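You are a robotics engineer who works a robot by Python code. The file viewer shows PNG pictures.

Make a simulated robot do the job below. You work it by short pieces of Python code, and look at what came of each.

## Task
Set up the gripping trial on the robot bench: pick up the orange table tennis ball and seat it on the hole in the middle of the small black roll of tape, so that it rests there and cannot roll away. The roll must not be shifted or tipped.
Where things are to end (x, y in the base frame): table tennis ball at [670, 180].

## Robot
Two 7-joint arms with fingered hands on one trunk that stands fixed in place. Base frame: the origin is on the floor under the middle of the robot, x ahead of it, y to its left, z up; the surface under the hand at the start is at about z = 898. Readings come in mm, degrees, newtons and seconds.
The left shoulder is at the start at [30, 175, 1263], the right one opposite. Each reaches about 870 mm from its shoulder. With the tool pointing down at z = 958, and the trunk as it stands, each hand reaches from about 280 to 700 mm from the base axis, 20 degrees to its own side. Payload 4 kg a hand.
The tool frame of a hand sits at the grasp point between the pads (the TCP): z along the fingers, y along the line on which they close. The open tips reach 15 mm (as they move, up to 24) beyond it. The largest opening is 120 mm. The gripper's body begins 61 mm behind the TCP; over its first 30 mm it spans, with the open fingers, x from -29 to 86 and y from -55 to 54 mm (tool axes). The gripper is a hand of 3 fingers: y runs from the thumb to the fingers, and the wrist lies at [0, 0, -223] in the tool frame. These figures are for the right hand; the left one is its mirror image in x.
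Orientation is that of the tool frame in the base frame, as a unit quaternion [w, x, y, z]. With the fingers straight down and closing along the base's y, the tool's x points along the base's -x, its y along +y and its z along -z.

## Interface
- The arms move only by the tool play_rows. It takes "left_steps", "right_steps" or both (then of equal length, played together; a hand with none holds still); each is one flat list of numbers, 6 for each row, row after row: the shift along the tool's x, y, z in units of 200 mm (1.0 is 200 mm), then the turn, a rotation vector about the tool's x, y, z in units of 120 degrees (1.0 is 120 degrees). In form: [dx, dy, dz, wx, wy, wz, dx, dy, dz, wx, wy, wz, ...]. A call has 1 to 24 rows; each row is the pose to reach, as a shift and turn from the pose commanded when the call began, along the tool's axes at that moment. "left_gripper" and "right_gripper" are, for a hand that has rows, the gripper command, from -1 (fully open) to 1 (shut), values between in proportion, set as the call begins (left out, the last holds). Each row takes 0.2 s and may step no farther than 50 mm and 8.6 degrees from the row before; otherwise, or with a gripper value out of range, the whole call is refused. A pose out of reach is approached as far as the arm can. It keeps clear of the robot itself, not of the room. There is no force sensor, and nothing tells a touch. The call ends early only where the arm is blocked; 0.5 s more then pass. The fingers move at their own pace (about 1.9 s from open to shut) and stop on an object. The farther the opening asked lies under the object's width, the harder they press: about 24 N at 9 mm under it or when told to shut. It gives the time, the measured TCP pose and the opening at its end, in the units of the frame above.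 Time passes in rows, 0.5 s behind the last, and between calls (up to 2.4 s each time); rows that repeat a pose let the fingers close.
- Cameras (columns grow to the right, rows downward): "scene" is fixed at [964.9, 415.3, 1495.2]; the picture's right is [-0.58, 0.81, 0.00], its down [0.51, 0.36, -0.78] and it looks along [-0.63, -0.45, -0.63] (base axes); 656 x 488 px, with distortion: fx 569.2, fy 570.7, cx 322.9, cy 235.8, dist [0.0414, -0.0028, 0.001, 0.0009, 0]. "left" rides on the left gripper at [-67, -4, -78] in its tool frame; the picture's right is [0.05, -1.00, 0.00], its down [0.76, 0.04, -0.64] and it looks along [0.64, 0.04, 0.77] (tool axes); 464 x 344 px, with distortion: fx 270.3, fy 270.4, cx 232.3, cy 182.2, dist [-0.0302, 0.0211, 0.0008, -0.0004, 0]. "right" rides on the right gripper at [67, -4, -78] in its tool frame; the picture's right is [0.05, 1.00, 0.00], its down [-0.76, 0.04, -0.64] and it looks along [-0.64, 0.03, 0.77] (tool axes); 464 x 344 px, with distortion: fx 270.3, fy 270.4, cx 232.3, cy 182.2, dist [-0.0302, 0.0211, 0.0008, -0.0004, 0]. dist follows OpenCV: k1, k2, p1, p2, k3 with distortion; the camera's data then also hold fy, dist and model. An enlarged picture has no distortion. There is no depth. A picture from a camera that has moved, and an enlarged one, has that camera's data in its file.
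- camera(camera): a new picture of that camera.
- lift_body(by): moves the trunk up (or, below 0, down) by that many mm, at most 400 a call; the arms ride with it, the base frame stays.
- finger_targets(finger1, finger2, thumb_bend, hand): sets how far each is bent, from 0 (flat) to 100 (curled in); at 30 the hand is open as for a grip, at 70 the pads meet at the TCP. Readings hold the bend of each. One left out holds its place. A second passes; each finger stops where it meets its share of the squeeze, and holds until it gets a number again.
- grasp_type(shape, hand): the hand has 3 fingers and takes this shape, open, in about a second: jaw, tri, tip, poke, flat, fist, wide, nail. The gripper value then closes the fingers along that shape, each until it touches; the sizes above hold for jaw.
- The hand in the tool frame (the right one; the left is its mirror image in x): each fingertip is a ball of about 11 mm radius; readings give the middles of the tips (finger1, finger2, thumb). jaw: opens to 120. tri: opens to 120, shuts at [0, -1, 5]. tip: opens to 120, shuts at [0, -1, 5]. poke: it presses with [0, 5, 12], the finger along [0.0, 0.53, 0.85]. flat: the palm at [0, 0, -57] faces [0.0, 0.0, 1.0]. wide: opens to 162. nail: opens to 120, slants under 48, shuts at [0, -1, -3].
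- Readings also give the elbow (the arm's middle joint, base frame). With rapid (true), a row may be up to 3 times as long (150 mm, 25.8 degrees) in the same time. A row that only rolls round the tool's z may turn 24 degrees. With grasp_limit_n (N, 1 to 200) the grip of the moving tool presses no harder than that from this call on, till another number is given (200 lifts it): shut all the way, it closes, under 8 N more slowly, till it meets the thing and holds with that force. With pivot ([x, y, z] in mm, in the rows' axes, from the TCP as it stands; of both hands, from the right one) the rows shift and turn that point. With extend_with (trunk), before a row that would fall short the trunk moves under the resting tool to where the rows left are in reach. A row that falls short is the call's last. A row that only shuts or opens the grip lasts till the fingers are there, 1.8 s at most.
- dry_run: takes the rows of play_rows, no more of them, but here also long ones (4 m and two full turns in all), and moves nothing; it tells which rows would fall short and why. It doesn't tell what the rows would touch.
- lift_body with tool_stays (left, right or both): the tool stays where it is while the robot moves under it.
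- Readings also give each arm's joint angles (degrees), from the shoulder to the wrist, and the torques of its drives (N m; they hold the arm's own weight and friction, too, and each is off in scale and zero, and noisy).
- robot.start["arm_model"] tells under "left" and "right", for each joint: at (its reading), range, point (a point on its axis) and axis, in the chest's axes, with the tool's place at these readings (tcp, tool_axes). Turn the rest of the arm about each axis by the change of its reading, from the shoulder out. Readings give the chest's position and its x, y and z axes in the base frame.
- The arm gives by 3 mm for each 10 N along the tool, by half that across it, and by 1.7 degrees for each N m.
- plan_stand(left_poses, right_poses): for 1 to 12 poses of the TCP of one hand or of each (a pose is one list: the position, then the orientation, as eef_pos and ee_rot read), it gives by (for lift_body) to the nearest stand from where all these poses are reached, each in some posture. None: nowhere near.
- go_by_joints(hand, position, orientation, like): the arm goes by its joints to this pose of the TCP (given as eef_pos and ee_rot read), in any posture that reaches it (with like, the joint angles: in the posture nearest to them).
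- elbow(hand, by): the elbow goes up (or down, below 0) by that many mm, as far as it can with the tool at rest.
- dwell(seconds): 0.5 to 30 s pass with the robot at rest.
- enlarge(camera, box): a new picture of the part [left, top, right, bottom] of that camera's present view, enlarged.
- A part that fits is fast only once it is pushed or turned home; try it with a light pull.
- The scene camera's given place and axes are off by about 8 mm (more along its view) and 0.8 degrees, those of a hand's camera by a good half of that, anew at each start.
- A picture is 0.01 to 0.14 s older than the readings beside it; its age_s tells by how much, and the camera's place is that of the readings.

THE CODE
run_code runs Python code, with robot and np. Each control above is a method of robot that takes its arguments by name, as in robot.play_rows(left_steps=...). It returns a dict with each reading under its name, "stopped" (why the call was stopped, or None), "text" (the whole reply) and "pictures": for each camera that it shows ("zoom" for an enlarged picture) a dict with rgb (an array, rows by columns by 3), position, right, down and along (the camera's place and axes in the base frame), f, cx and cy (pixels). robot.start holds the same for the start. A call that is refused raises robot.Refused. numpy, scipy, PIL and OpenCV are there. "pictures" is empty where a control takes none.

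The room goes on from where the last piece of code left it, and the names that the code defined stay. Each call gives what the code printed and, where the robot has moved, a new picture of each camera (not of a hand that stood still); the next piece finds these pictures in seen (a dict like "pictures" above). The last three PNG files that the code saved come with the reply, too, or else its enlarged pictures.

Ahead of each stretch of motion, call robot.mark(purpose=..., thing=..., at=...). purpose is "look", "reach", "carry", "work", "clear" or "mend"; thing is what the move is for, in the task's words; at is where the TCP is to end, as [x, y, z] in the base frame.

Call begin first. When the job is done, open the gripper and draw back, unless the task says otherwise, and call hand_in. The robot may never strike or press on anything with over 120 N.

Request:
begin()

```text
The code runs in /workdir/runs/start0.
t: 0.0
left_eef_pos: [427.2, 201.9, 1194.2]
left_ee_rot: [0.0, 0.0, 1.0, 0.001]
left_grip_width: 119.9
left_shape: jaw
left_bend: [30.0, 30.0, 30.0]
left_fingertips: [[-15.4, 71.3, 4.8], [15.8, 71.3, 4.7], [0.3, -71.7, 2.6]]
left_joint angles: [-7.5, 17.0, -4.3, 109.7, -22.6, 56.7, 106.5]
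left_joint torques: [-3.21, -14.73, 2.43, -4.18, 0.01, -0.09, -0.07]
left_elbow: [163.0, 266.8, 1554.9]
right_eef_pos: [480.4, -127.5, 1123.0]
right_ee_rot: [-0.001, 0.0, 1.0, 0.0]
right_grip_width: 119.9
right_shape: jaw
right_bend: [30.0, 30.0, 30.0]
right_fingertips: [[15.0, 69.7, 5.4], [-15.1, 69.8, 5.2], [-0.8, -71.8, 3.3]]
right_joint angles: [-4.3, 34.1, 6.4, 101.8, -30.2, 51.9, -59.8]
right_joint torques: [-5.77, -13.37, 2.68, -5.44, 0.09, -0.02, 0.08]
right_elbow: [246.2, -245.1, 1511.0]
trunk travel left (down, up): [-325.0, 215.0]
chest position: [0.7, 0.1, 1262.4]
chest axes: [[1.0, -0.0002, -0.0004], [0.0002, 1.0, 0.0], [0.0004, 0.0, 1.0]]
at 0 s; pictures: scene, right, left
```

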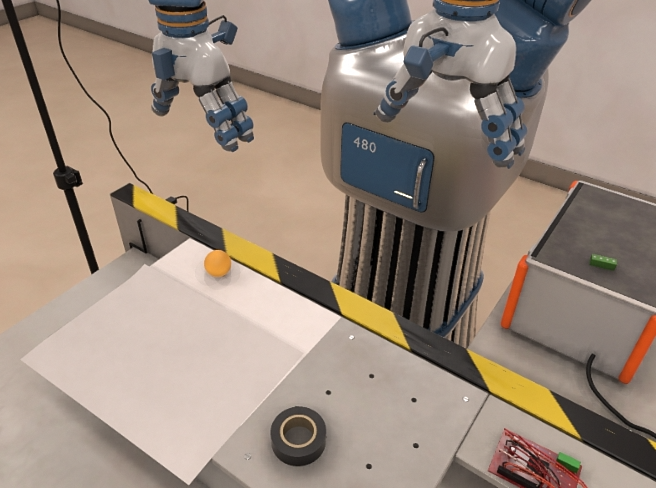

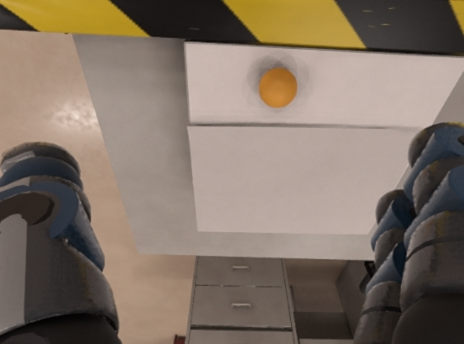

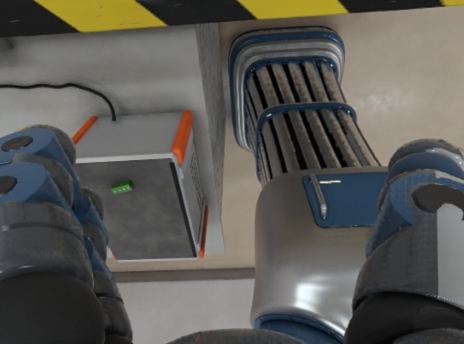

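```python
import numpy as np, cv2
from PIL import Image
print(robot.start.keys())
for k,p in robot.start['pictures'].items():
    print(k,{a:(b if a!='rgb' else b.shape) for a,b in p.items()})
print(robot.start['arm_model'])
Z={}
Z['sb']=robot.enlarge(camera='scene',box=[165,220,275,302])['pictures']['zoom']
Z['sr']=robot.enlarge(camera='scene',box=[244,394,354,476])['pictures']['zoom']
Z['rb']=robot.enlarge(camera='right',box=[228,40,328,115])['pictures']['zoom']
for k,p in Z.items():
    print(k,{a:(b if a!='rgb' else b.shape) for a,b in p.items()})
    Image.fromarray(p['rgb']).save(k+'.png')
```

```text
dict_keys(['stopped', 'text', 't', 'left_eef_pos', 'left_ee_rot', 'left_grip_width', 'left_shape', 'left_bend', 'left_fingertips', 'left_joint angles', 'left_joint torques', 'left_elbow', 'right_eef_pos', 'right_ee_rot', 'right_grip_width', 'right_shape', 'right_bend', 'right_fingertips', 'right_joint angles', 'right_joint torques', 'right_elbow', 'trunk travel left (down, up)', 'chest position', 'chest axes', 'pictures', 'arm_model'])
scene {'position': array([ 964.9,  415.3, 1495.2]), 'right': array([-0.5802,  0.8145,  0.    ]), 'down': array([ 0.5104,  0.3636, -0.7793]), 'along': array([-0.6347, -0.4521, -0.6267]), 'f': 569.2, 'cx': 322.9, 'cy': 235.8, 'fy': 570.7, 'dist': array([ 0.0414, -0.0028,  0.001 ,  0.0009,  0.    ]), 'model': 'radial', 'age_s': 0.042, 'rgb': (488, 656, 3)}
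right {'position': array([ 413.6, -131.4, 1201.5]), 'right': array([-0.054 ,  0.9986, -0.0018]), 'down': array([0.764 , 0.0425, 0.6439]), 'along': array([ 0.6429,  0.0334, -0.7652]), 'f': 270.3, 'cx': 232.3, 'cy': 182.2, 'fy': 270.4, 'dist': array([-0.0302,  0.0211,  0.0008, -0.0004,  0.    ]), 'model': 'radial', 'age_s': 0.05, 'rgb': (344, 464, 3)}
left {'position': array([ 495.2,  198.6, 1270.8]), 'right': array([-5.400e-02, -9.985e-01, -5.000e-04]), 'down': array([-0.7641,  0.041 ,  0.6438]), 'along': array([-0.6428,  0.0351, -0.7652]), 'f': 270.3, 'cx': 232.3, 'cy': 182.2, 'fy': 270.4, 'dist': array([-0.0302,  0.0211,  0.0008, -0.0004,  0.    ]), 'model': 'radial', 'age_s': 0.048, 'rgb': (344, 464, 3)}
{'left': {'at': [-7.5, 16.96, -4.3, 109.73, -22.63, 56.71, 106.45], 'range': [[-129.0, 129.0], [-84.0, 118.0], [-147.0, 147.0], [2.0, 147.0], [-164.0, 164.0], [-115.0, 115.0], [-172.0, 172.0]], 'point': [[29.6, 120.1, -150.1], [29.5, 175.0, 0.2], [58.4, 204.1, 91.2], [160.1, 266.9, 294.4], [260.3, 251.8, 268.3], [427.8, 202.3, 153.7], [427.8, 202.3, 83.7]], 'axis': [[-0.0004, 0.3429, 0.9394], [0.1307, 0.9313, -0.3399], [-0.2889, -0.2922, -0.9117], [0.0592, 0.945, -0.3216], [-0.8019, 0.2369, 0.5485], [0.2834, 0.959, 0.0001], [-0.0004, 0.0, 1.0]], 'slides': [False, False, False, False, False, False, False], 'tcp': [427.9, 202.3, -68.9], 'tool_axes': [[-1.0, 0.0002, -0.0004], [0.0002, 1.0, 0.0], [0.0004, 0.0, -1.0]]}, 'right': {'at': [-4.25, 34.07, 6.42, 101.82, -30.24, 51.95, -59.81], 'range': [[-129.0, 129.0], [-84.0, 118.0], [-147.0, 147.0], [2.0, 147.0], [-164.0, 164.0], [-115.0, 115.0], [-172.0, 172.0]], 'point': [[29.6, -120.2, -150.1], [29.5, -175.0, 0.2], [85.3, -199.5, 79.3], [244.6, -243.9, 247.3], [337.2, -211.0, 211.3], [479.5, -128.3, 82.6], [479.6, -128.3, 12.6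]], 'axis': [[0.0004, 0.3429, -0.9394], [-0.0743, 0.9368, 0.342], [0.5583, -0.2451, 0.7926], [-0.1662, 0.903, 0.3963], [0.6811, 0.3958, -0.616], [-0.5027, 0.8645, -0.0005], [0.0006, -0.0002, -1.0]], 'slides': [False, False, False, False, False, False, False], 'tcp': [479.7, -128.4, -140.0], 'tool_axes': [[-1.0, 0.0003, -0.0006], [0.0003, 1.0, -0.0002], [0.0006, -0.0002, -1.0]]}}
sb {'position': array([ 964.9,  415.3, 1495.2]), 'right': array([-0.5802,  0.8145,  0.    ]), 'down': array([ 0.5104,  0.3636, -0.7793]), 'along': array([-0.6347, -0.4521, -0.6267]), 'f': 3405.2, 'cx': 942.3, 'cy': 94.2, 'age_s': 0.042, 'rgb': (489, 656, 3)}
sr {'position': array([ 964.9,  415.3, 1495.2]), 'right': array([-0.5802,  0.8145,  0.    ]), 'down': array([ 0.5104,  0.3636, -0.7793]), 'along': array([-0.6347, -0.4521, -0.6267]), 'f': 3407.7, 'cx': 470.7, 'cy': -937.1, 'age_s': 0.042, 'rgb': (489, 656, 3)}
rb {'position': array([ 413.6, -131.4, 1201.5]), 'right': array([-0.054 ,  0.9986, -0.0018]), 'down': array([0.764 , 0.0425, 0.6439]), 'along': array([ 0.6429,  0.0334, -0.7652]), 'f': 1232.5, 'cx': 21.2, 'cy': 654.9, 'age_s': 0.05, 'rgb': (348, 464, 3)}
at 0 s; pictures: sb.png, sr.png, rb.png
```

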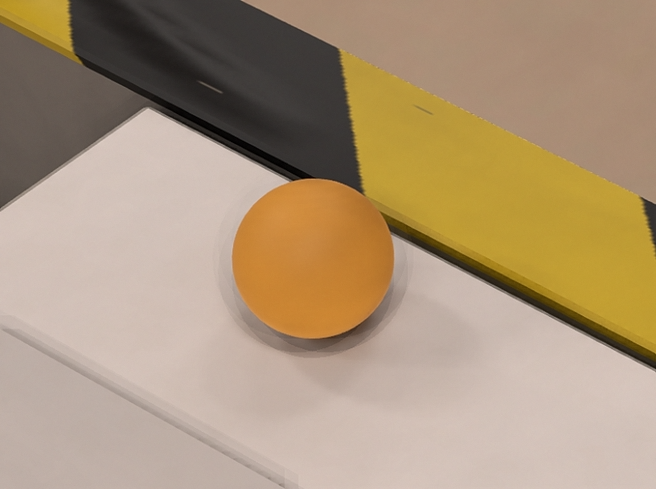

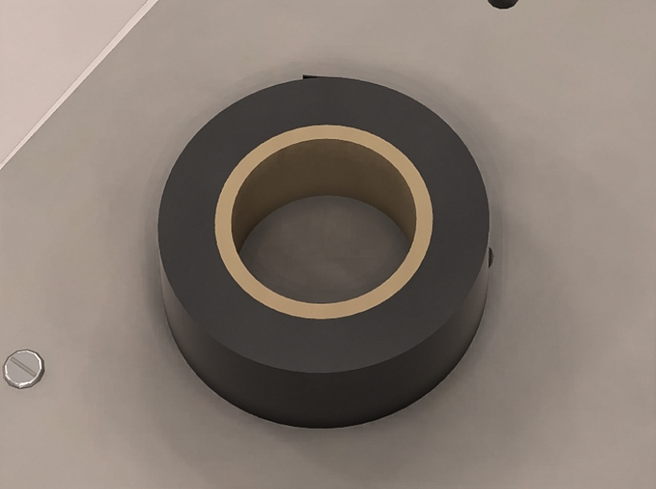

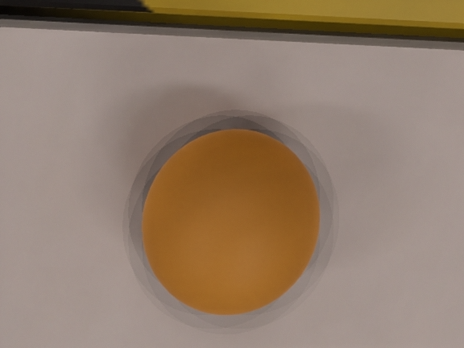

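```python
from scipy.optimize import least_squares
from scipy.spatial.transform import Rotation as Rot
def rays(p,uv):
    uv=np.atleast_2d(np.array(uv,float))
    if 'dist' in p:
        K=np.array([[p['f'],0,p['cx']],[0,p['fy'],p['cy']],[0,0,1]])
        n=cv2.undistortPoints(uv.reshape(-1,1,2),K,np.array(p['dist'])).reshape(-1,2)
    else:
        n=(uv-[p['cx'],p['cy']])/p['f']
    d=n[:,:1]*p['right']+n[:,1:]*p['down']+p['along']
    return d/np.linalg.norm(d,axis=1,keepdims=True)
def proj(p,P):
    P=np.atleast_2d(np.array(P,float))-p['position']
    c=np.stack([P@p['right'],P@p['down'],P@p['along']],1)
    if 'dist' in p:
        K=np.array([[p['f'],0,p['cx']],[0,p['fy'],p['cy']],[0,0,1]])
        return cv2.projectPoints(c,np.zeros(3),np.zeros(3),K,np.array(p['dist']))[0].reshape(-1,2)
    return c[:,:2]/c[:,2:]*p['f']+[p['cx'],p['cy']]
def onz(p,uv,z):
    d=rays(p,uv); return p['position']+d*((z-p['position'][2])/d[:,2:])
def tri(obs):
    A=np.zeros((3,3));b=np.zeros(3)
    for o,d in obs:
        M=np.eye(3)-np.outer(d,d);A+=M;b+=M@o
    X=np.linalg.solve(A,b)
    return X,[np.linalg.norm(np.cross(X-o,d)) for o,d in obs]
def ballfit(p,show=None):
    hsv=cv2.cvtColor(p['rgb'],cv2.COLOR_RGB2HSV)
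    m=((hsv[...,0]>=8)&(hsv[...,0]<=19)&(hsv[...,1]>120)&(hsv[...,2]>60)).astype(np.uint8)
    m=cv2.morphologyEx(m,cv2.MORPH_OPEN,np.ones((5,5),np.uint8))
    cs,_=cv2.findContours(m,cv2.RETR_EXTERNAL,cv2.CHAIN_APPROX_NONE)
    c=max(cs,key=cv2.contourArea)[:,0].astype(float)
    d=rays(p,c)
    a0=d.mean(0);a0/=np.linalg.norm(a0)
    def f(x):
        a=a0+x[0]*p['right']+x[1]*p['down'];a/=np.linalg.norm(a)
        return (np.arccos(d@a)-x[2])*p['f']
    r=least_squares(f,[0,0,np.arccos(d@a0).mean()],loss='soft_l1')
    a=a0+r.x[0]*p['right']+r.x[1]*p['down'];a/=np.linalg.norm(a)
    return a,r.x[2]+0.5/p['f'],np.std(r.fun)
obs=[]
for k in ['sb','rb']:
    a,ang,s=ballfit(Z[k]);print(k,a,ang,s,'40mm ball at',Z[k]['position']+a*20/np.sin(ang))
    obs.append((Z[k]['position'],a,ang))
X,e=tri([o[:2] for o in obs]);print(X,e,[2*np.linalg.norm(X-o[0])*np.sin(o[2]) for o in obs])
S=robot.start['pictures']['scene'];Rr=robot.start['pictures']['right'];L=robot.start['pictures']['left']
# roll
for z in [898,910,917,920,925,930]:
    print(z,onz(Z['sr'],[[324,221],[158,222],[490,220],[232,221],[417,221],[324,139],[324,303]],z).round(1).tolist())
for k,p in robot.start['pictures'].items():
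    Image.fromarray(p['rgb']).resize((p['rgb'].shape[1]*2,p['rgb'].shape[0]*2),Image.LANCZOS).save(k+'2.png')
```

```text
sb [-0.49406927 -0.57463771 -0.65244698] 0.02313563872736212 0.7463205196128567 40mm ball at [537.75523857 -81.49974991 931.13068984]
rb [ 0.34152611  0.17447702 -0.92353543] 0.06617602832455606 0.28495576775091375 40mm ball at [516.89284418 -78.6303072  922.18138172]
[524.06032954 -84.26135771 919.87524963] [np.float64(8.687602457434224), np.float64(8.687602457434227)] [np.float64(40.7282267088829), np.float64(40.49178833881884)]
898 [[672.7, 171.7, 898.0], [691.8, 145.3, 898.0], [653.6, 198.2, 898.0], [683.2, 157.0, 898.0], [662.1, 186.6, 898.0], [658.0, 160.5, 898.0], [686.7, 182.5, 898.0]]
910 [[678.5, 176.6, 910.0], [697.3, 150.7, 910.0], [659.8, 202.6, 910.0], [688.8, 162.2, 910.0], [668.1, 191.2, 910.0], [664.2, 165.6, 910.0], [692.3, 187.2, 910.0]]
917 [[682.0, 179.5, 917.0], [700.5, 153.9, 917.0], [663.5, 205.1, 917.0], [692.1, 165.2, 917.0], [671.7, 193.9, 917.0], [667.8, 168.6, 917.0], [695.6, 189.9, 917.0]]
920 [[683.4, 180.7, 920.0], [701.8, 155.3, 920.0], [665.0, 206.2, 920.0], [693.5, 166.5, 920.0], [673.2, 195.1, 920.0], [669.3, 169.9, 920.0], [697.0, 191.1, 920.0]]
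925 [[685.9, 182.8, 925.0], [704.1, 157.5, 925.0], [667.6, 208.0, 925.0], [695.9, 168.7, 925.0], [675.8, 197.0, 925.0], [671.9, 172.0, 925.0], [699.3, 193.0, 925.0]]
930 [[688.3, 184.8, 930.0], [706.4, 159.8, 930.0], [670.2, 209.8, 930.0], [698.3, 170.9, 930.0], [678.3, 198.9, 930.0], [674.4, 174.2, 930.0], [701.7, 195.0, 930.0]]
at 0 s; pictures: scene2.png, right2.png, left2.png
```

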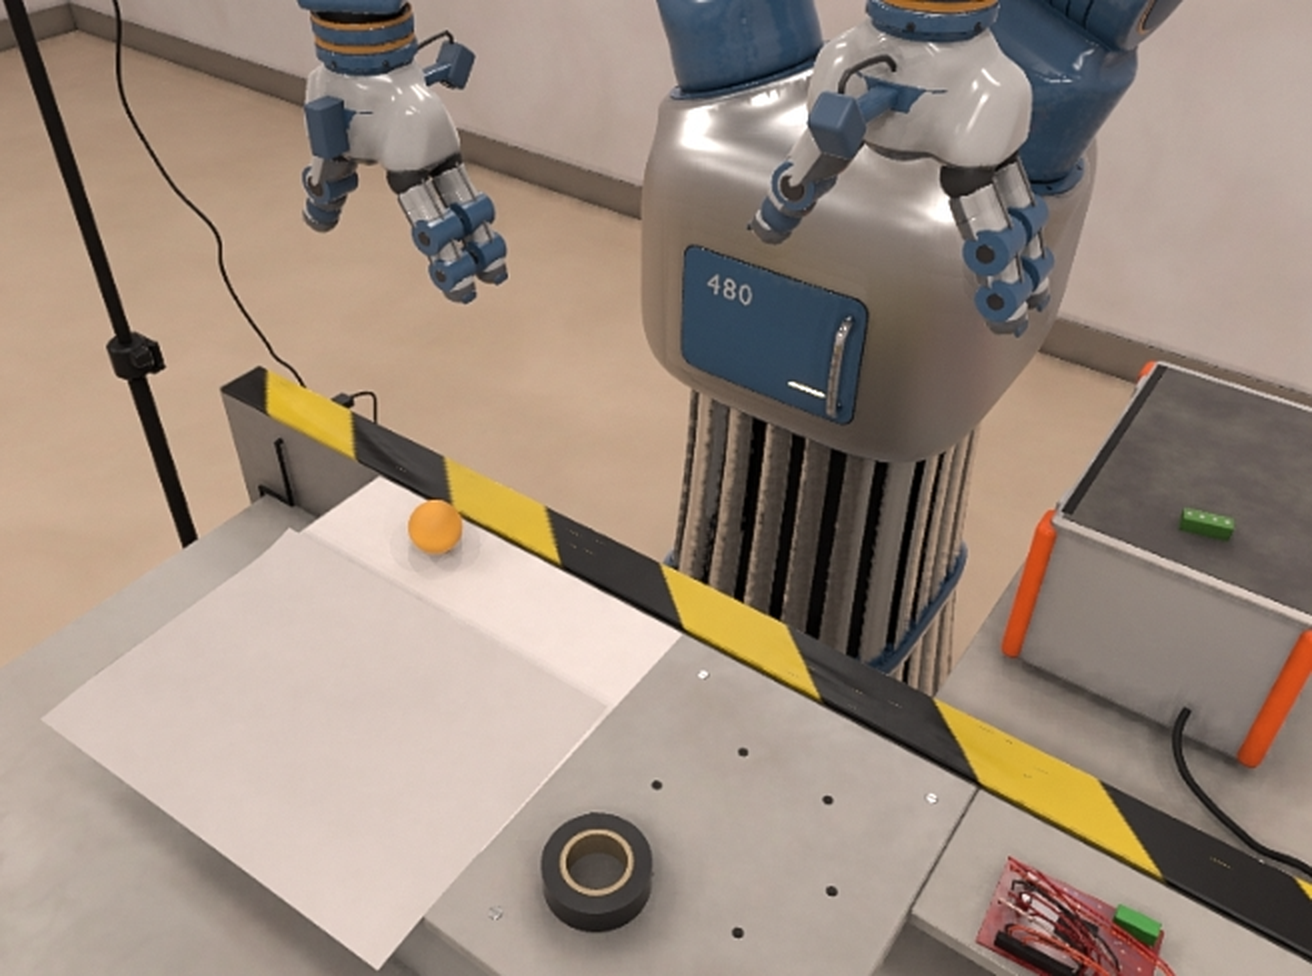

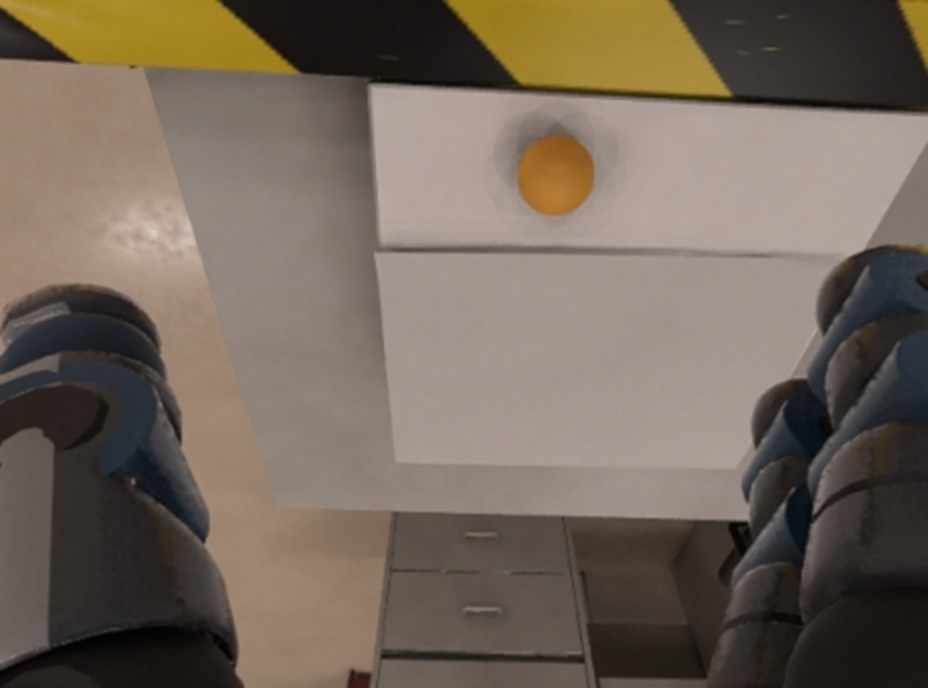

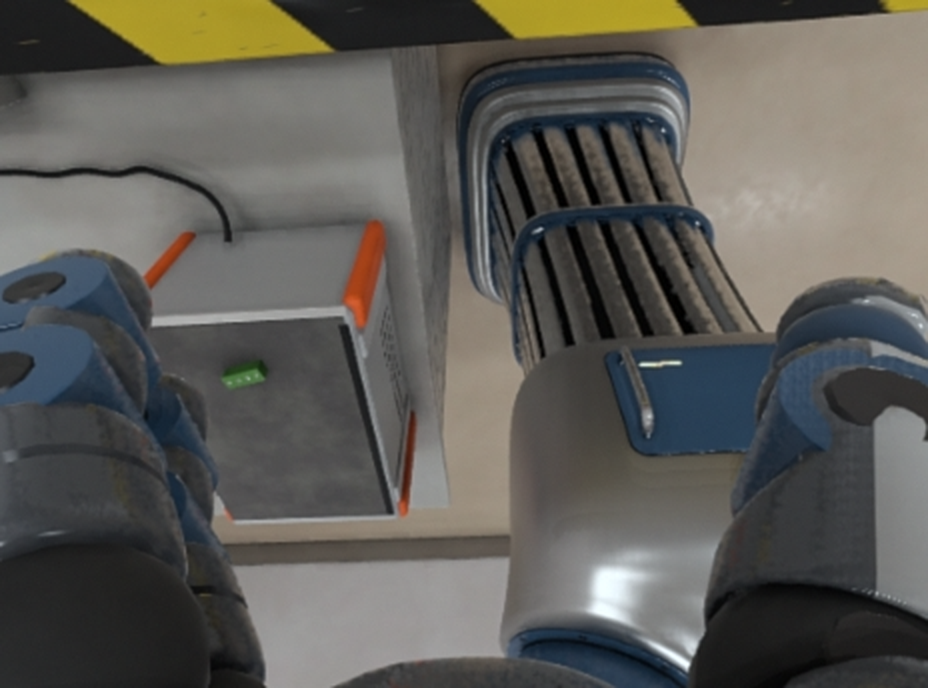

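```python
def R_of(q): return Rot.from_quat([q[1],q[2],q[3],q[0]])
def q_of(R):
    q=R.as_quat(); return [q[3],q[0],q[1],q[2]]
R0=R_of([0,0,1,0])
def ori(tilt,yaw=0): # tilt: fingers lean along heading yaw
    return Rot.from_euler('z',yaw,degrees=True)*Rot.from_euler('y',-tilt,degrees=True)*R0
def row(p0,Ra,p,Rb):
    return list(Ra.inv().apply(np.array(p)-p0)/200)+list((Ra.inv()*Rb).as_rotvec(degrees=True)/120)
st=robot.start
for hand,tl,yaw in [('left',[0,4,8,12],0),('right',[15,25,30,35],29)]:
    for t in tl:
        pose=[670,180,942]+q_of(ori(t,yaw))
        try:
            r=robot.plan_stand(**{hand+'_poses':[pose]})
            print(hand,t,r['text'])
        except Exception as e: print(hand,t,e)
        try:
            r=robot.dry_run(**{hand+'_steps':row(np.array(st[hand+'_eef_pos']),R_of(st[hand+'_ee_rot']),pose[:3],ori(t,yaw))})
            print('   dry',r['text'])
        except Exception as e: print(hand,t,e)
Z['s1']=robot.enlarge(camera='scene',box=[100,170,360,364])['pictures']['zoom']
Z['s2']=robot.enlarge(camera='scene',box=[140,65,270,162])['pictures']['zoom']
Z['s3']=robot.enlarge(camera='scene',box=[365,55,535,181])['pictures']['zoom']
for k in ['s1','s2','s3']: Image.fromarray(Z[k]['rgb']).save(k+'.png')
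```

```text
left 0 by: None
   dry left hand would fall short: row 1 (row 1: the arm is stretched; short by 5.0 mm and 0.0 degrees; the last pose is in reach with the trunk moved by -50.0 mm; with extend_with the robot looks for a place from which the rows are in reach)
left fingertips at the last pose, as now bent (base frame): [[686.0, 251.0, 937.0], [656.0, 251.0, 937.0], [671.0, 108.0, 939.0]]
left 4 by: None
   dry every row is in reach
left fingertips at the last pose, as now bent (base frame): [[686.0, 251.0, 938.0], [657.0, 251.0, 936.0], [671.0, 108.0, 939.0]]
left 8 by: -100.0
   dry every row is in reach
left fingertips at the last pose, as now bent (base frame): [[687.0, 251.0, 939.0], [657.0, 251.0, 935.0], [672.0, 108.0, 939.0]]
left 12 by: -100.0
   dry every row is in reach
left fingertips at the last pose, as now bent (base frame): [[687.0, 251.0, 940.0], [658.0, 251.0, 934.0], [672.0, 108.0, 939.0]]
right 15 by: None
   dry right hand would fall short: row 1 (row 1: the arm is stretched; short by 54.0 mm and 5.0 degrees; no clear posture reaches the last pose from here; it does with the tool turned by [15.0, -26.0, 0.0] degrees about the base axes; with extend_with the robot looks for a place from which the rows are in reach)
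right fingertips at the last pose, as now bent (base frame): [[625.0, 234.0, 933.0], [650.0, 248.0, 941.0], [706.0, 116.0, 940.0]]
right 25 by: None
   dry right hand would fall short: row 1 (row 1: the arm is stretched; short by 5.0 mm and 0.0 degrees; the last pose is in reach with the trunk moved by -50.0 mm; with extend_with the robot looks for a place from which the rows are in reach)
right fingertips at the last pose, as now bent (base frame): [[626.0, 235.0, 931.0], [650.0, 248.0, 944.0], [706.0, 117.0, 940.0]]
right 30 by: None
   dry every row is in reach
right fingertips at the last pose, as now bent (base frame): [[627.0, 235.0, 930.0], [650.0, 248.0, 945.0], [706.0, 117.0, 940.0]]
right 35 by: -100.0
   dry every row is in reach
right fingertips at the last pose, as now bent (base frame): [[628.0, 236.0, 930.0], [650.0, 248.0, 947.0], [707.0, 117.0, 940.0]]
at 0 s; pictures: scene, s1.png, s2.png, s3.png
```

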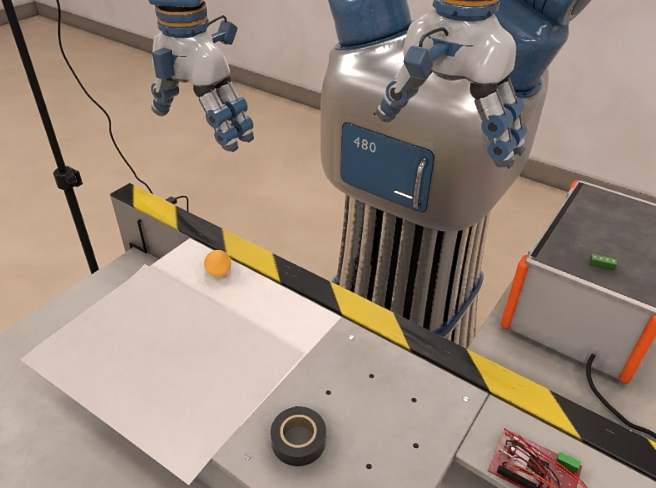

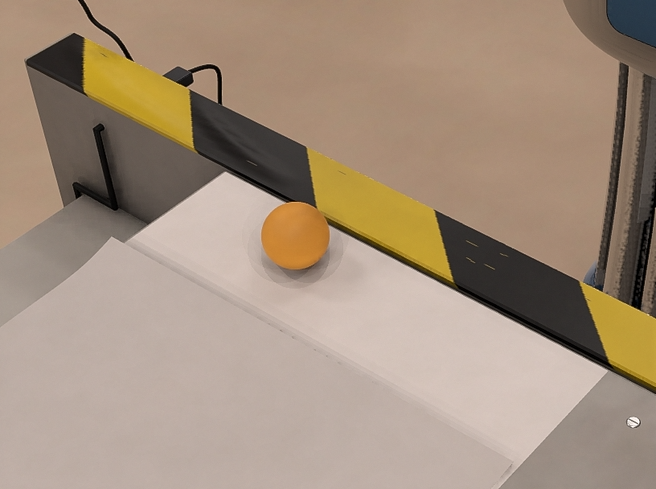

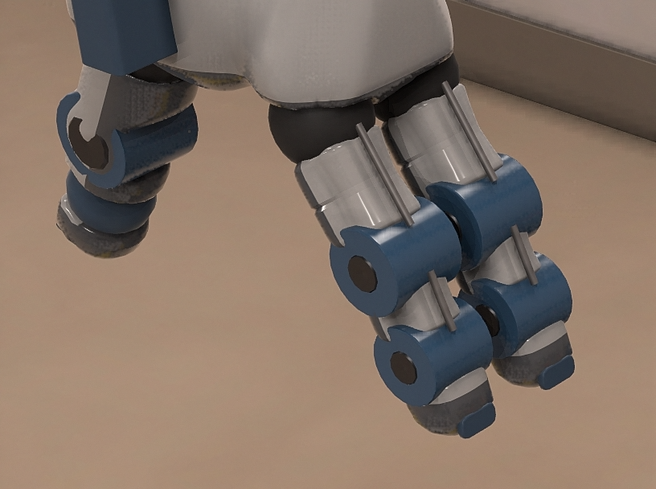

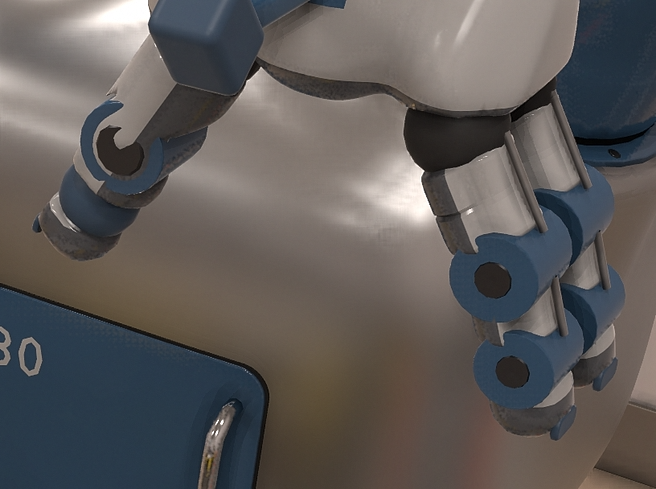

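```python
s1=Z['s1']
pairs=[((85,92),(38.5,31)),((196,150),(150,36.5)),((316,205),(260.5,42)),((455,283),(367,48.5)),((224,172),(185.5,42)),((111,237),(188,126))]
for a,b in pairs:
    X,e=tri([(s1['position'],rays(s1,a)[0]),(Rr['position'],rays(Rr,b)[0])]);print(a,X.round(1),np.round(e,1))
for h,k in [('right','s2'),('left','s3')]:
    T=np.array(st[h+'_eef_pos'])+R_of(st[h+'_ee_rot']).apply(st[h+'_fingertips'])
    uv=proj(Z[k],T);im=Z[k]['rgb'].copy()
    for u,t in zip(uv,T):
        r=11*Z[k]['f']/((t-Z[k]['position'])@Z[k]['along'])
        cv2.circle(im,tuple(int(round(v)) for v in u),int(r),(0,255,0),1)
    print(h,uv.round(1),Z[k]['f']);Image.fromarray(im).save(k+'.png')
im=cv2.resize(L['rgb'],None,fx=2,fy=2,interpolation=cv2.INTER_CUBIC)
T=np.array(st['left_eef_pos'])+R_of(st['left_ee_rot']).apply(st['left_fingertips'])
rng=np.random.default_rng(0);sp=rng.normal(size=(3000,3));sp/=np.linalg.norm(sp,axis=1,keepdims=True)
for t in T:
    hull=cv2.convexHull((proj(L,t+11*sp)*2+0.5).astype(np.int32));cv2.polylines(im,[hull],True,(0,255,0),1)
Image.fromarray(im).save('l.png')
```

```text
(85, 92) [ 485.2 -332.4  895.1] [6.7 6.7]
(196, 150) [ 485.  -218.5  896.8] [7.3 7.3]
(316, 205) [ 484.  -106.6  905.5] [9.1 9.1]
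(455, 283) [484.    4.6 901.6] [8.5 8.5]
(224, 172) [ 489.8 -183.7  897.7] [9.5 9.5]
(111, 237) [ 582.8 -184.7  905.6] [9.3 9.3]
right [[564.3 361.9]
 [488.1 408. ]
 [149.9 235.7]] 2883.7
left [[542.6 397.7]
 [585.6 349.2]
 [104.7 225.3]] 2212.1
at 0 s; pictures: s2.png, s3.png, l.png
```

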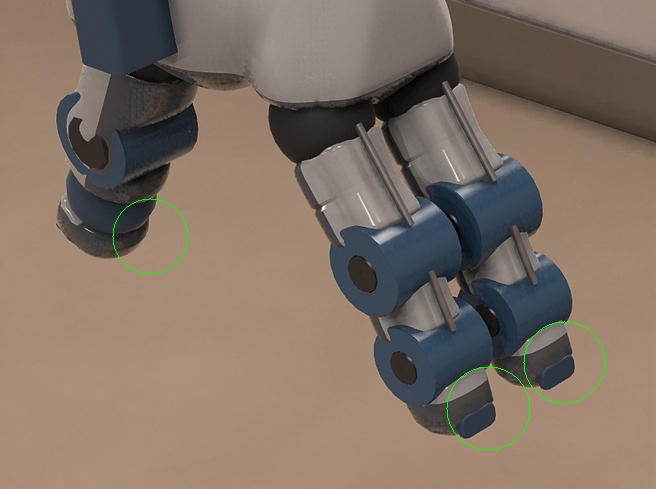

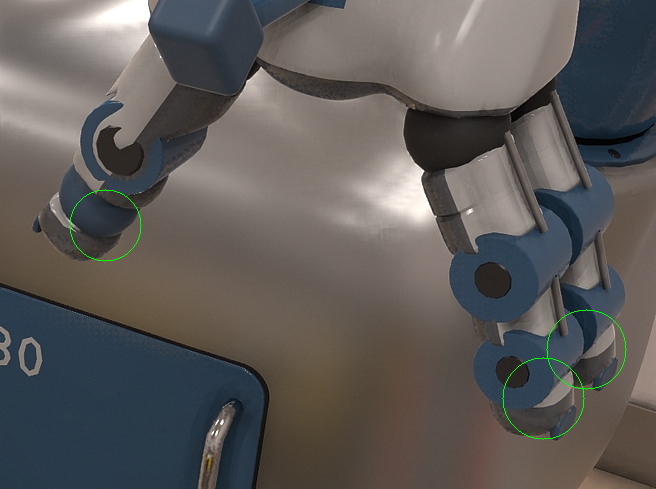

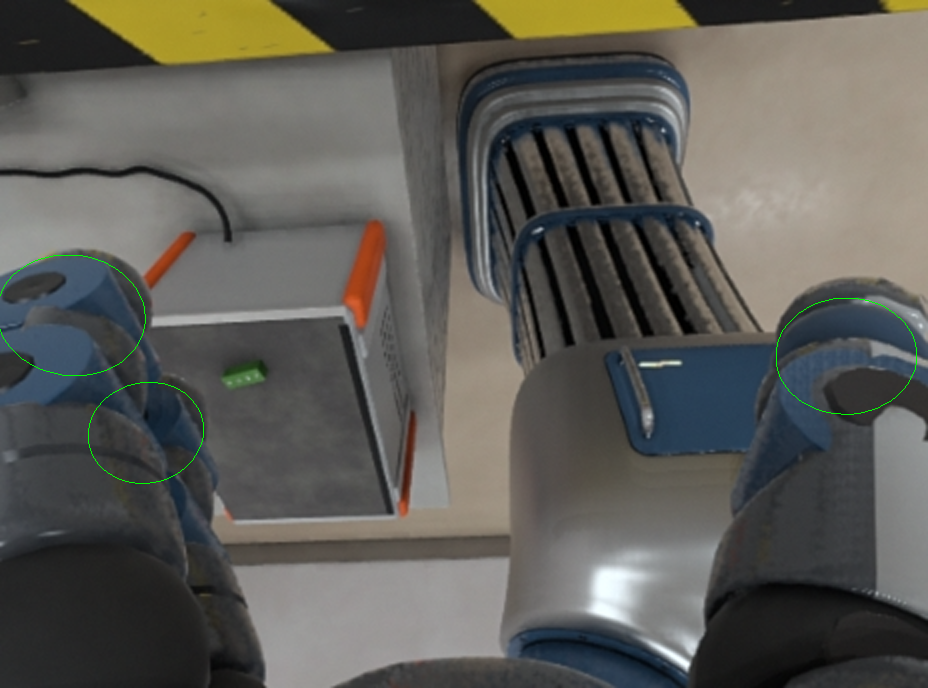

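```python
from scipy.spatial.transform import Slerp
from math import comb
def ease(n):
    t=np.arange(1,n+1)/n; return 0.5-0.5*np.cos(np.pi*t)
def bez(cp,s):
    cp=np.array(cp,float);k=len(cp)-1
    t=np.linspace(0,1,400)[:,None]
    P=sum(comb(k,i)*t**i*(1-t)**(k-i)*cp[i] for i in range(k+1))
    l=np.r_[0,np.cumsum(np.linalg.norm(np.diff(P,axis=0),axis=1))];l/=l[-1]
    return np.stack([np.interp(s,l,P[:,j]) for j in range(3)],1)
def path(p0,Ra,cps,Rb,n,pad=0):
    s=np.r_[ease(n),np.ones(pad)]
    P=bez([p0]+list(cps),s);Rs=Slerp([0,1],Rot.concatenate([Ra,Rb]))(np.clip(s,0,1))
    out=[]
    for p,R in zip(P,Rs): out+=row(np.array(p0,float),Ra,p,R)
    print('max step',np.linalg.norm(np.diff(np.vstack([p0,P]),axis=0),axis=1).max().round(1))
    return [float(v) for v in out]
pL=np.array(st['left_eef_pos']);RL=R_of(st['left_ee_rot'])
pR=np.array(st['right_eef_pos']);RR=R_of(st['right_ee_rot'])
goalL=np.array([519,-79,985.])
ls=path(pL,RL,[[480,40,1130],[519,-79,1070],goalL],R0,14)
rs=path(pR,RR,[[440,-300,1135]],RR,9,5)
print(robot.dry_run(left_steps=ls,right_steps=rs)['text'])
```

```text
max step 42.2
max step 30.8
every row is in reach
left fingertips at the last pose, as now bent (base frame): [[535.0, -8.0, 980.0], [505.0, -8.0, 980.0], [520.0, -151.0, 983.0]]
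right fingertips at the last pose, as now bent (base frame): [[425.0, -231.0, 1130.0], [455.0, -231.0, 1130.0], [440.0, -373.0, 1132.0]]
at 0 s; pictures: scene
```

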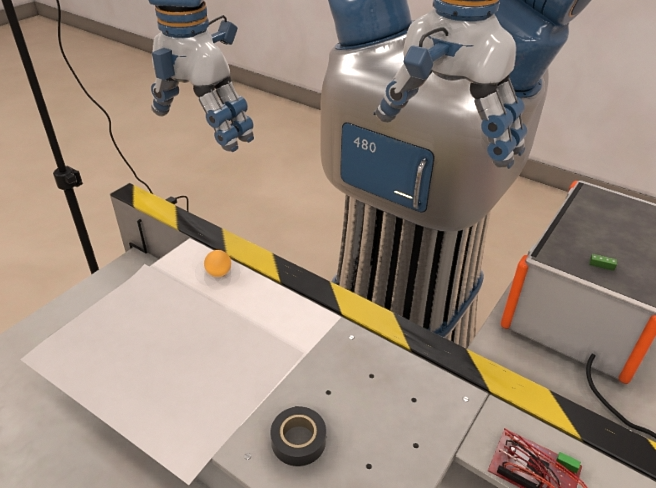

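```python
robot.mark(purpose='reach',thing='orange table tennis ball',at=[519,-79,985])
r=robot.play_rows(left_steps=ls,right_steps=rs,left_gripper=-0.05)
print(r['text']);r1=r
cmdP,cmdR=goalL.copy(),R0
```

```text
t: 3.3
left_eef_pos: [520.9, -78.0, 982.9]
left_ee_rot: [-0.001, 0.0, 1.0, 0.001]
left_grip_width: 62.9
left_shape: jaw
left_bend: [49.0, 49.0, 49.0]
left_fingertips: [[-14.4, 41.7, 4.4], [14.6, 42.5, 4.4], [0.2, -43.4, 3.0]]
left_joint angles: [-25.3, 69.4, -2.2, 73.9, -22.2, 47.5, 131.0]
left_joint torques: [-4.44, -26.07, 2.42, -3.89, -0.04, -0.19, -0.04]
left_elbow: [324.1, 76.4, 1387.3]
right_eef_pos: [439.4, -300.9, 1135.2]
right_ee_rot: [-0.001, 0.0, 1.0, 0.0]
right_grip_width: 119.9
right_shape: jaw
right_bend: [30.0, 30.0, 30.0]
right_fingertips: [[15.0, 69.7, 5.4], [-15.1, 69.8, 5.2], [-0.8, -71.8, 3.3]]
right_joint angles: [15.0, 21.8, 3.8, 107.0, -27.7, 50.6, -83.7]
right_joint torques: [-4.8, -11.97, 2.29, -5.18, 0.13, -0.02, 0.1]
right_elbow: [182.0, -313.6, 1529.3]
left joints allow a turn about the tool's z of: [320.0, -80.0]
right joints allow a turn about the tool's z of: [330.0, -100.0]
trunk travel left (down, up): [-325.0, 215.0]
chest position: [0.7, 0.1, 1262.7]
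chest axes: [[1.0, -0.0002, -0.0004], [0.0002, 1.0, 0.0], [0.0004, 0.0, 1.0]]
at 3 s; pictures: scene, right, left
```

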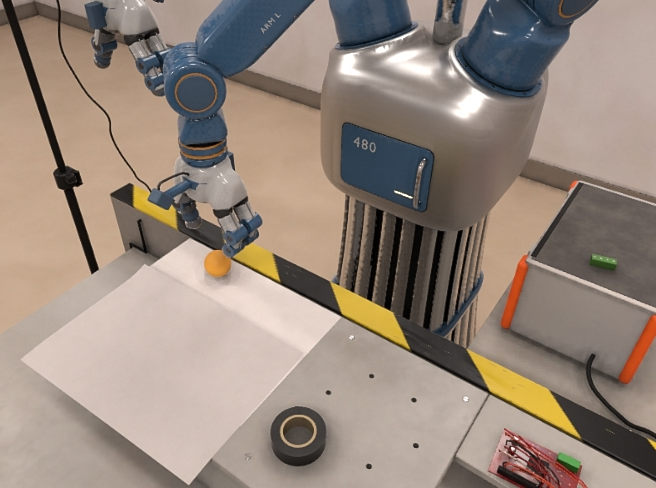

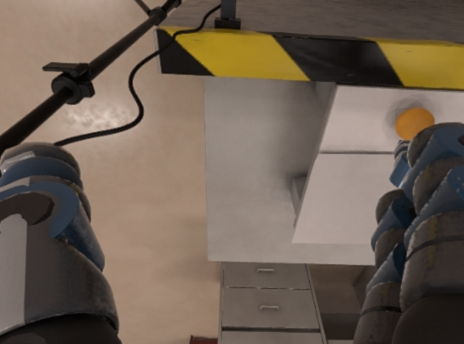

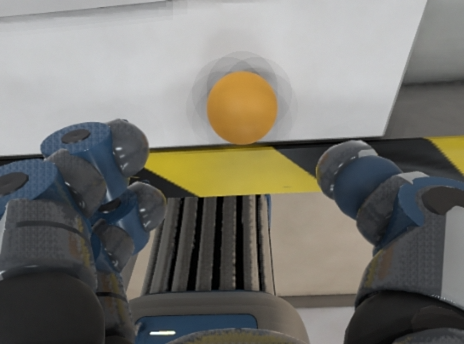

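```python
V1=dict(seen)
Z['lb']=robot.enlarge(camera='left',box=[185,62,301,148])['pictures']['zoom']
Z['lf']=robot.enlarge(camera='left',box=[80,90,390,320])['pictures']['zoom']
Z['s4']=robot.enlarge(camera='scene',box=[160,195,280,284])['pictures']['zoom']
a,ang,s=ballfit(Z['lb']);print(a,ang,s,Z['lb']['position']+a*20/np.sin(ang))
T=np.array(r1['left_eef_pos'])+R_of(r1['left_ee_rot']).apply(r1['left_fingertips'])
print(T)
for k in ['lf','s4']:
    im=Z[k]['rgb'].copy()
    for t in T:
        hull=cv2.convexHull(np.round(proj(Z[k],t+11*sp)).astype(np.int32));cv2.polylines(im,[hull],True,(0,255,0),1)
    Image.fromarray(im).resize((im.shape[1]*2,im.shape[0]*2),Image.LANCZOS).save(k+'.png')
Image.fromarray(Z['lb']['rgb']).save('lb.png')
```

```text
[-0.42379144 -0.01150094 -0.90568678] 0.125696384927393 0.4977252670040612 [520.39114121 -83.3347829  916.51277466]
[[ 535.29125462  -36.29125462  978.55461749]
 [ 506.29131422  -35.49131422  978.61421737]
 [ 520.69391361 -121.39391361  979.81361217]]
at 3 s; pictures: lf.png, s4.png, lb.png
```

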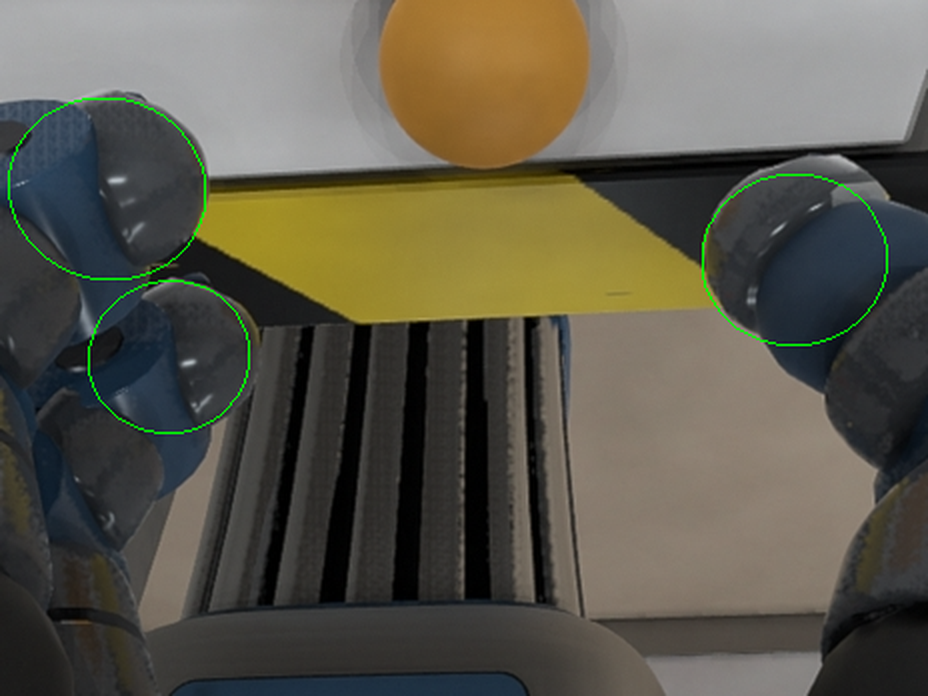

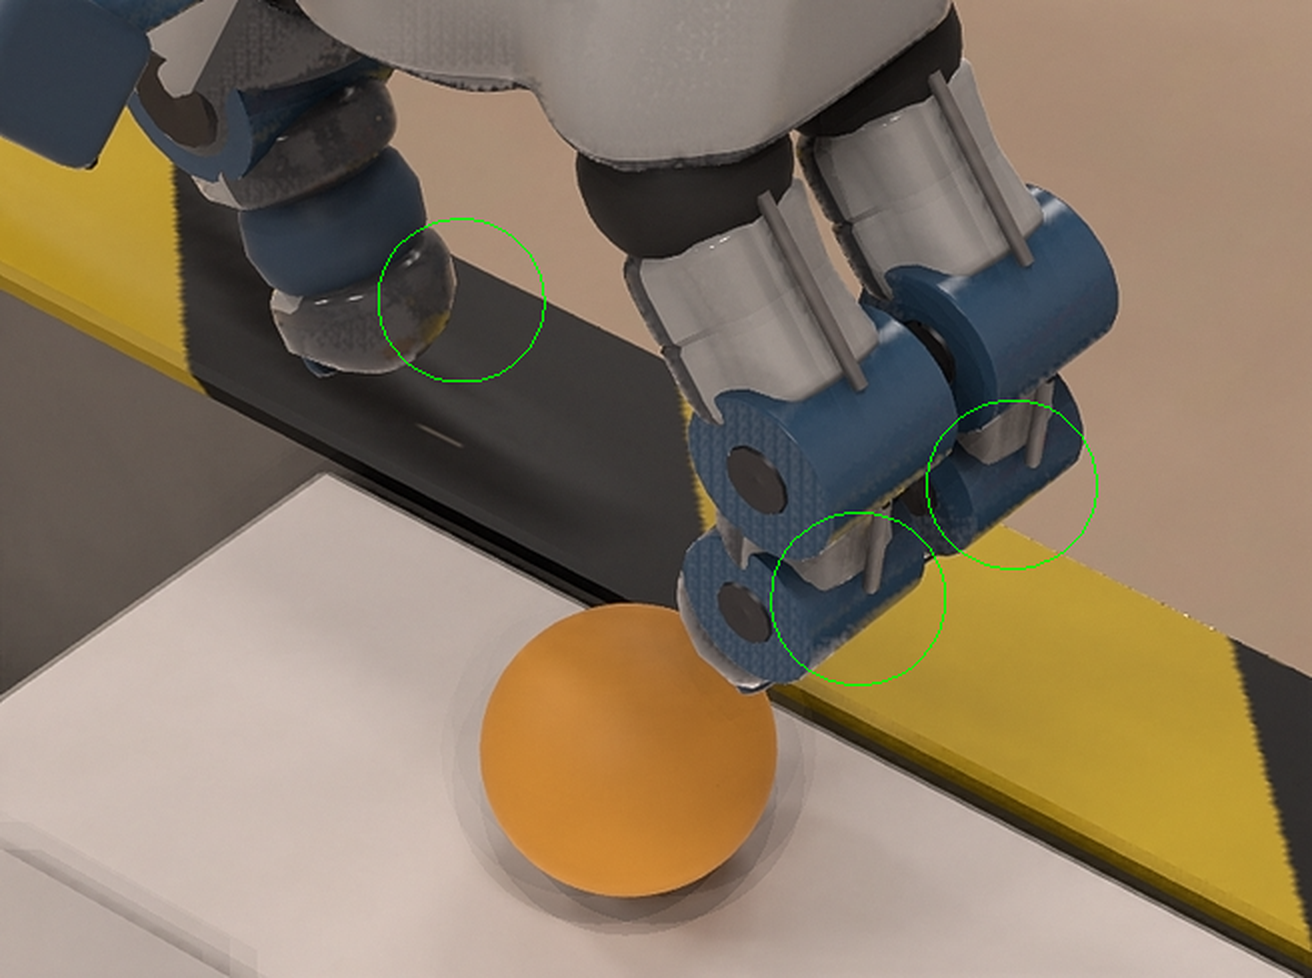

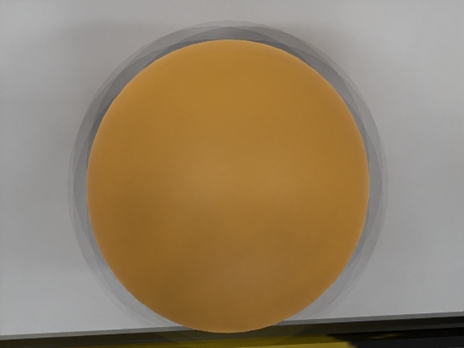

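```python
def move(cps,Rb,n,pad=0,**kw):
    # cps are in the frame of cmdP (my running commanded pose)
    global cmdP,cmdR
    rows=path(cmdP,cmdR,cps,Rb,n,pad)
    r=robot.play_rows(left_steps=rows,**kw)
    cmdP,cmdR=np.array(cps[-1],float),Rb
    print({k:r[k] for k in ['stopped','t','left_eef_pos','left_ee_rot','left_grip_width','left_bend','left_fingertips','left_joint angles','chest position']})
    return r
cmdP=np.array(r1['left_eef_pos'])
robot.mark(purpose='reach',thing='orange table tennis ball',at=[520,-83,926])
r2=move([[520,-83,960],[519.9,-83.1,926]],R0,6)
Z['lb2']=robot.enlarge(camera='left',box=[90,80,390,302])['pictures']['zoom']
p=Z['lb2'];a,ang,s=ballfit(p);B=p['position']+a*20/np.sin(ang)
print(B,s,'in tool',R_of(r2['left_ee_rot']).inv().apply(B-r2['left_eef_pos']))
```

```text
max step 14.3
{'stopped': None, 't': 5.0, 'left_eef_pos': [518.8, -83.1, 929.4], 'left_ee_rot': [0.0, 0.0, 1.0, 0.001], 'left_grip_width': 62.9, 'left_bend': [49.0, 49.0, 49.0], 'left_fingertips': [[-14.4, 41.7, 4.4], [14.6, 42.5, 4.4], [0.2, -43.4, 3.0]], 'left_joint angles': [-24.7, 76.4, -3.4, 70.5, -22.1, 43.6, 131.1], 'chest position': [0.7, -0.0, 1262.7]}
[519.36701241 -83.63414218 915.55394753] 0.39745017981684694 in tool [-0.56701241 -0.56183319 13.84495649]
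at 5 s; pictures: scene, left, 033_zoom.png
```

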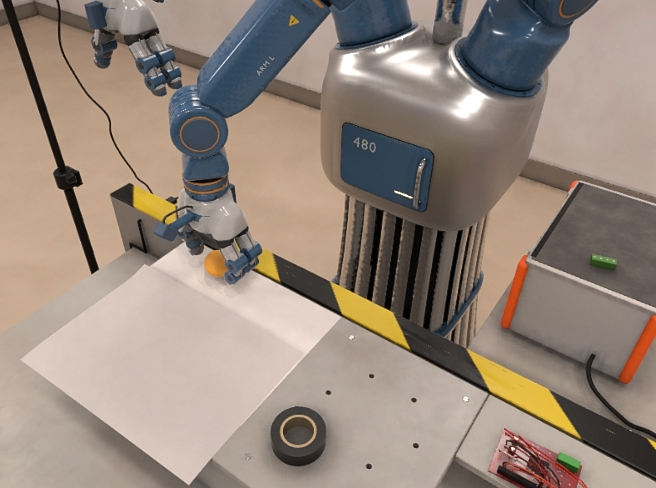

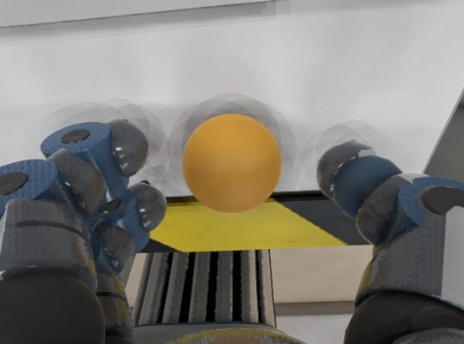

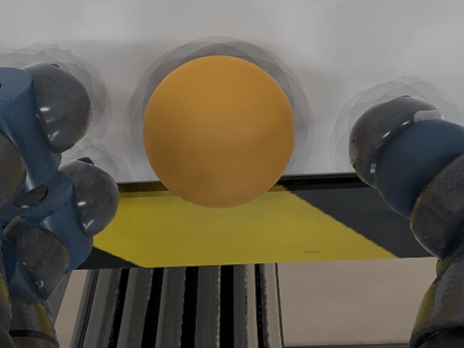

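```python
robot.mark(purpose='reach',thing='orange table tennis ball',at=[519,-83,924])
r3=move([cmdP+[0,-0.4,-4.5]],R0,2,left_gripper=0.13,grasp_limit_n=5)
p=robot.enlarge(camera='left',box=[90,80,390,302])['pictures']['zoom'];a,ang,s=ballfit(p);B=p['position']+a*20/np.sin(ang)
bt=R_of(r3['left_ee_rot']).inv().apply(B-r3['left_eef_pos']);print(B,s,'in tool',bt)
if 6<bt[2]<10.5:
    r4=robot.play_rows(left_steps=[0]*6,left_gripper=1,grasp_limit_n=5);print(r4['text'])
    p=robot.enlarge(camera='left',box=[90,80,390,302])['pictures']['zoom'];a,ang,s=ballfit(p);B=p['position']+a*20/np.sin(ang)
    print(B,s,'in tool',R_of(r4['left_ee_rot']).inv().apply(B-r4['left_eef_pos']))
```

```text
max step 2.3
{'stopped': None, 't': 5.8, 'left_eef_pos': [519.4, -85.6, 924.9], 'left_ee_rot': [-0.001, 0.0, 1.0, 0.001], 'left_grip_width': 53.3, 'left_bend': [52.0, 52.0, 52.0], 'left_fingertips': [[-15.0, 37.0, 4.2], [15.7, 37.5, 4.6], [0.1, -38.2, 2.9]], 'left_joint angles': [-24.6, 77.1, -3.4, 70.1, -22.1, 43.3, 131.1], 'chest position': [0.7, -0.0, 1262.7]}
[519.49235539 -82.73146588 917.28126425] 0.37514016154246477 in tool [-0.10759838  2.85329112  7.62425762]
t: 7.3
left_eef_pos: [519.5, -85.6, 925.2]
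left_ee_rot: [0.0, 0.0, 1.0, 0.001]
left_grip_width: 32.5
left_shape: jaw
left_bend: [58.0, 59.0, 60.0]
left_fingertips: [[-14.8, 29.5, 5.1], [14.2, 26.8, 5.3], [-0.3, -26.9, 3.4]]
left_joint angles: [-24.6, 77.0, -3.4, 70.1, -22.1, 43.4, 131.1]
left_joint torques: [-4.83, -25.22, 1.8, -3.73, 0.03, -0.16, -0.1]
left_elbow: [334.9, 59.8, 1346.3]
right_eef_pos: [439.5, -301.0, 1135.2]
right_ee_rot: [-0.001, 0.0, 1.0, 0.0]
right_grip_width: 119.9
right_shape: jaw
right_bend: [30.0, 30.0, 30.0]
right_fingertips: [[15.0, 69.7, 5.4], [-15.1, 69.8, 5.2], [-0.8, -71.8, 3.3]]
right_joint angles: [15.0, 21.8, 3.8, 107.0, -27.7, 50.6, -83.7]
right_joint torques: [-4.99, -12.26, 2.57, -5.48, 0.12, -0.04, 0.05]
right_elbow: [182.0, -313.6, 1529.3]
left joints allow a turn about the tool's z of: [320.0, -80.0]
trunk travel left (down, up): [-325.0, 215.0]
chest position: [0.8, -0.0, 1262.7]
chest axes: [[1.0, -0.0001, -0.0005], [0.0001, 1.0, 0.0001], [0.0005, -0.0001, 1.0]]
[519.64154571 -81.62226159 917.3800453 ] 0.6187777523544246 in tool [-0.14154571  3.96209057  7.82789453]
at 7 s; pictures: scene, left, 036_zoom.png, 038_zoom.png
```

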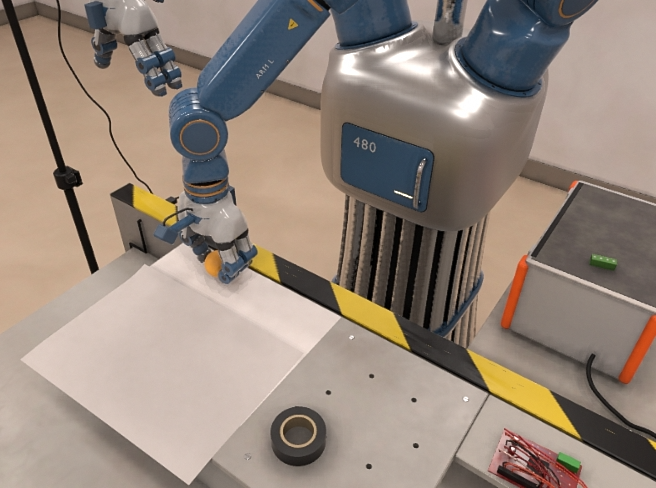

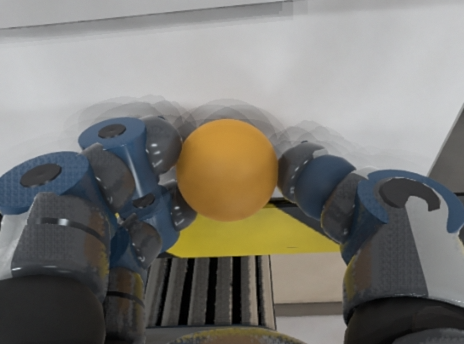

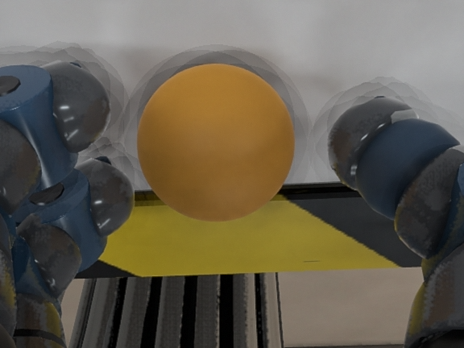

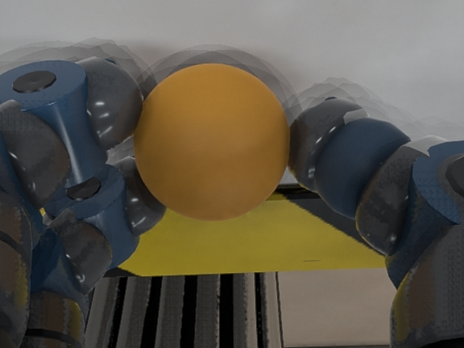

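```python
Rf=Rot.from_euler('x',3,degrees=True)*ori(5)
cmdP=np.array([519.5,-84.5,924.0])
cps=[[519.5,-84.5,1015],[630,110,1015],[668,176,980]]
d=robot.dry_run(left_steps=path(cmdP,cmdR,cps,Rf,14)+row(cmdP,cmdR,[672,178,934],Rf));print(d['text'])
if 'every row is in reach' in d['text']:
    robot.mark(purpose='carry',thing='orange table tennis ball',at=[668,176,980])
    r5=move(cps,Rf,14)
    Z['l5']=robot.enlarge(camera='left',box=[130,50,340,230])['pictures']['zoom']
    Z['s5']=robot.enlarge(camera='scene',box=[215,330,405,476])['pictures']['zoom']
```

```text
max step 37.5
every row is in reach
left fingertips at the last pose, as now bent (base frame): [[687.0, 207.0, 931.0], [657.0, 205.0, 929.0], [672.0, 151.0, 929.0]]
max step 37.5
{'stopped': None, 't': 10.6, 'left_eef_pos': [667.1, 176.5, 979.4], 'left_ee_rot': [0.043, 0.002, 0.999, 0.025], 'left_grip_width': 32.5, 'left_bend': [58.0, 59.0, 61.0], 'left_fingertips': [[-16.1, 28.8, 5.9], [15.3, 27.7, 4.4], [0.4, -25.5, 2.8]], 'left_joint angles': [-0.1, 74.8, -3.6, 44.0, -23.0, 57.7, 100.1], 'chest position': [-0.0, 0.6, 1264.2]}
at 11 s; pictures: scene, left, 042_zoom.png, 043_zoom.png
```

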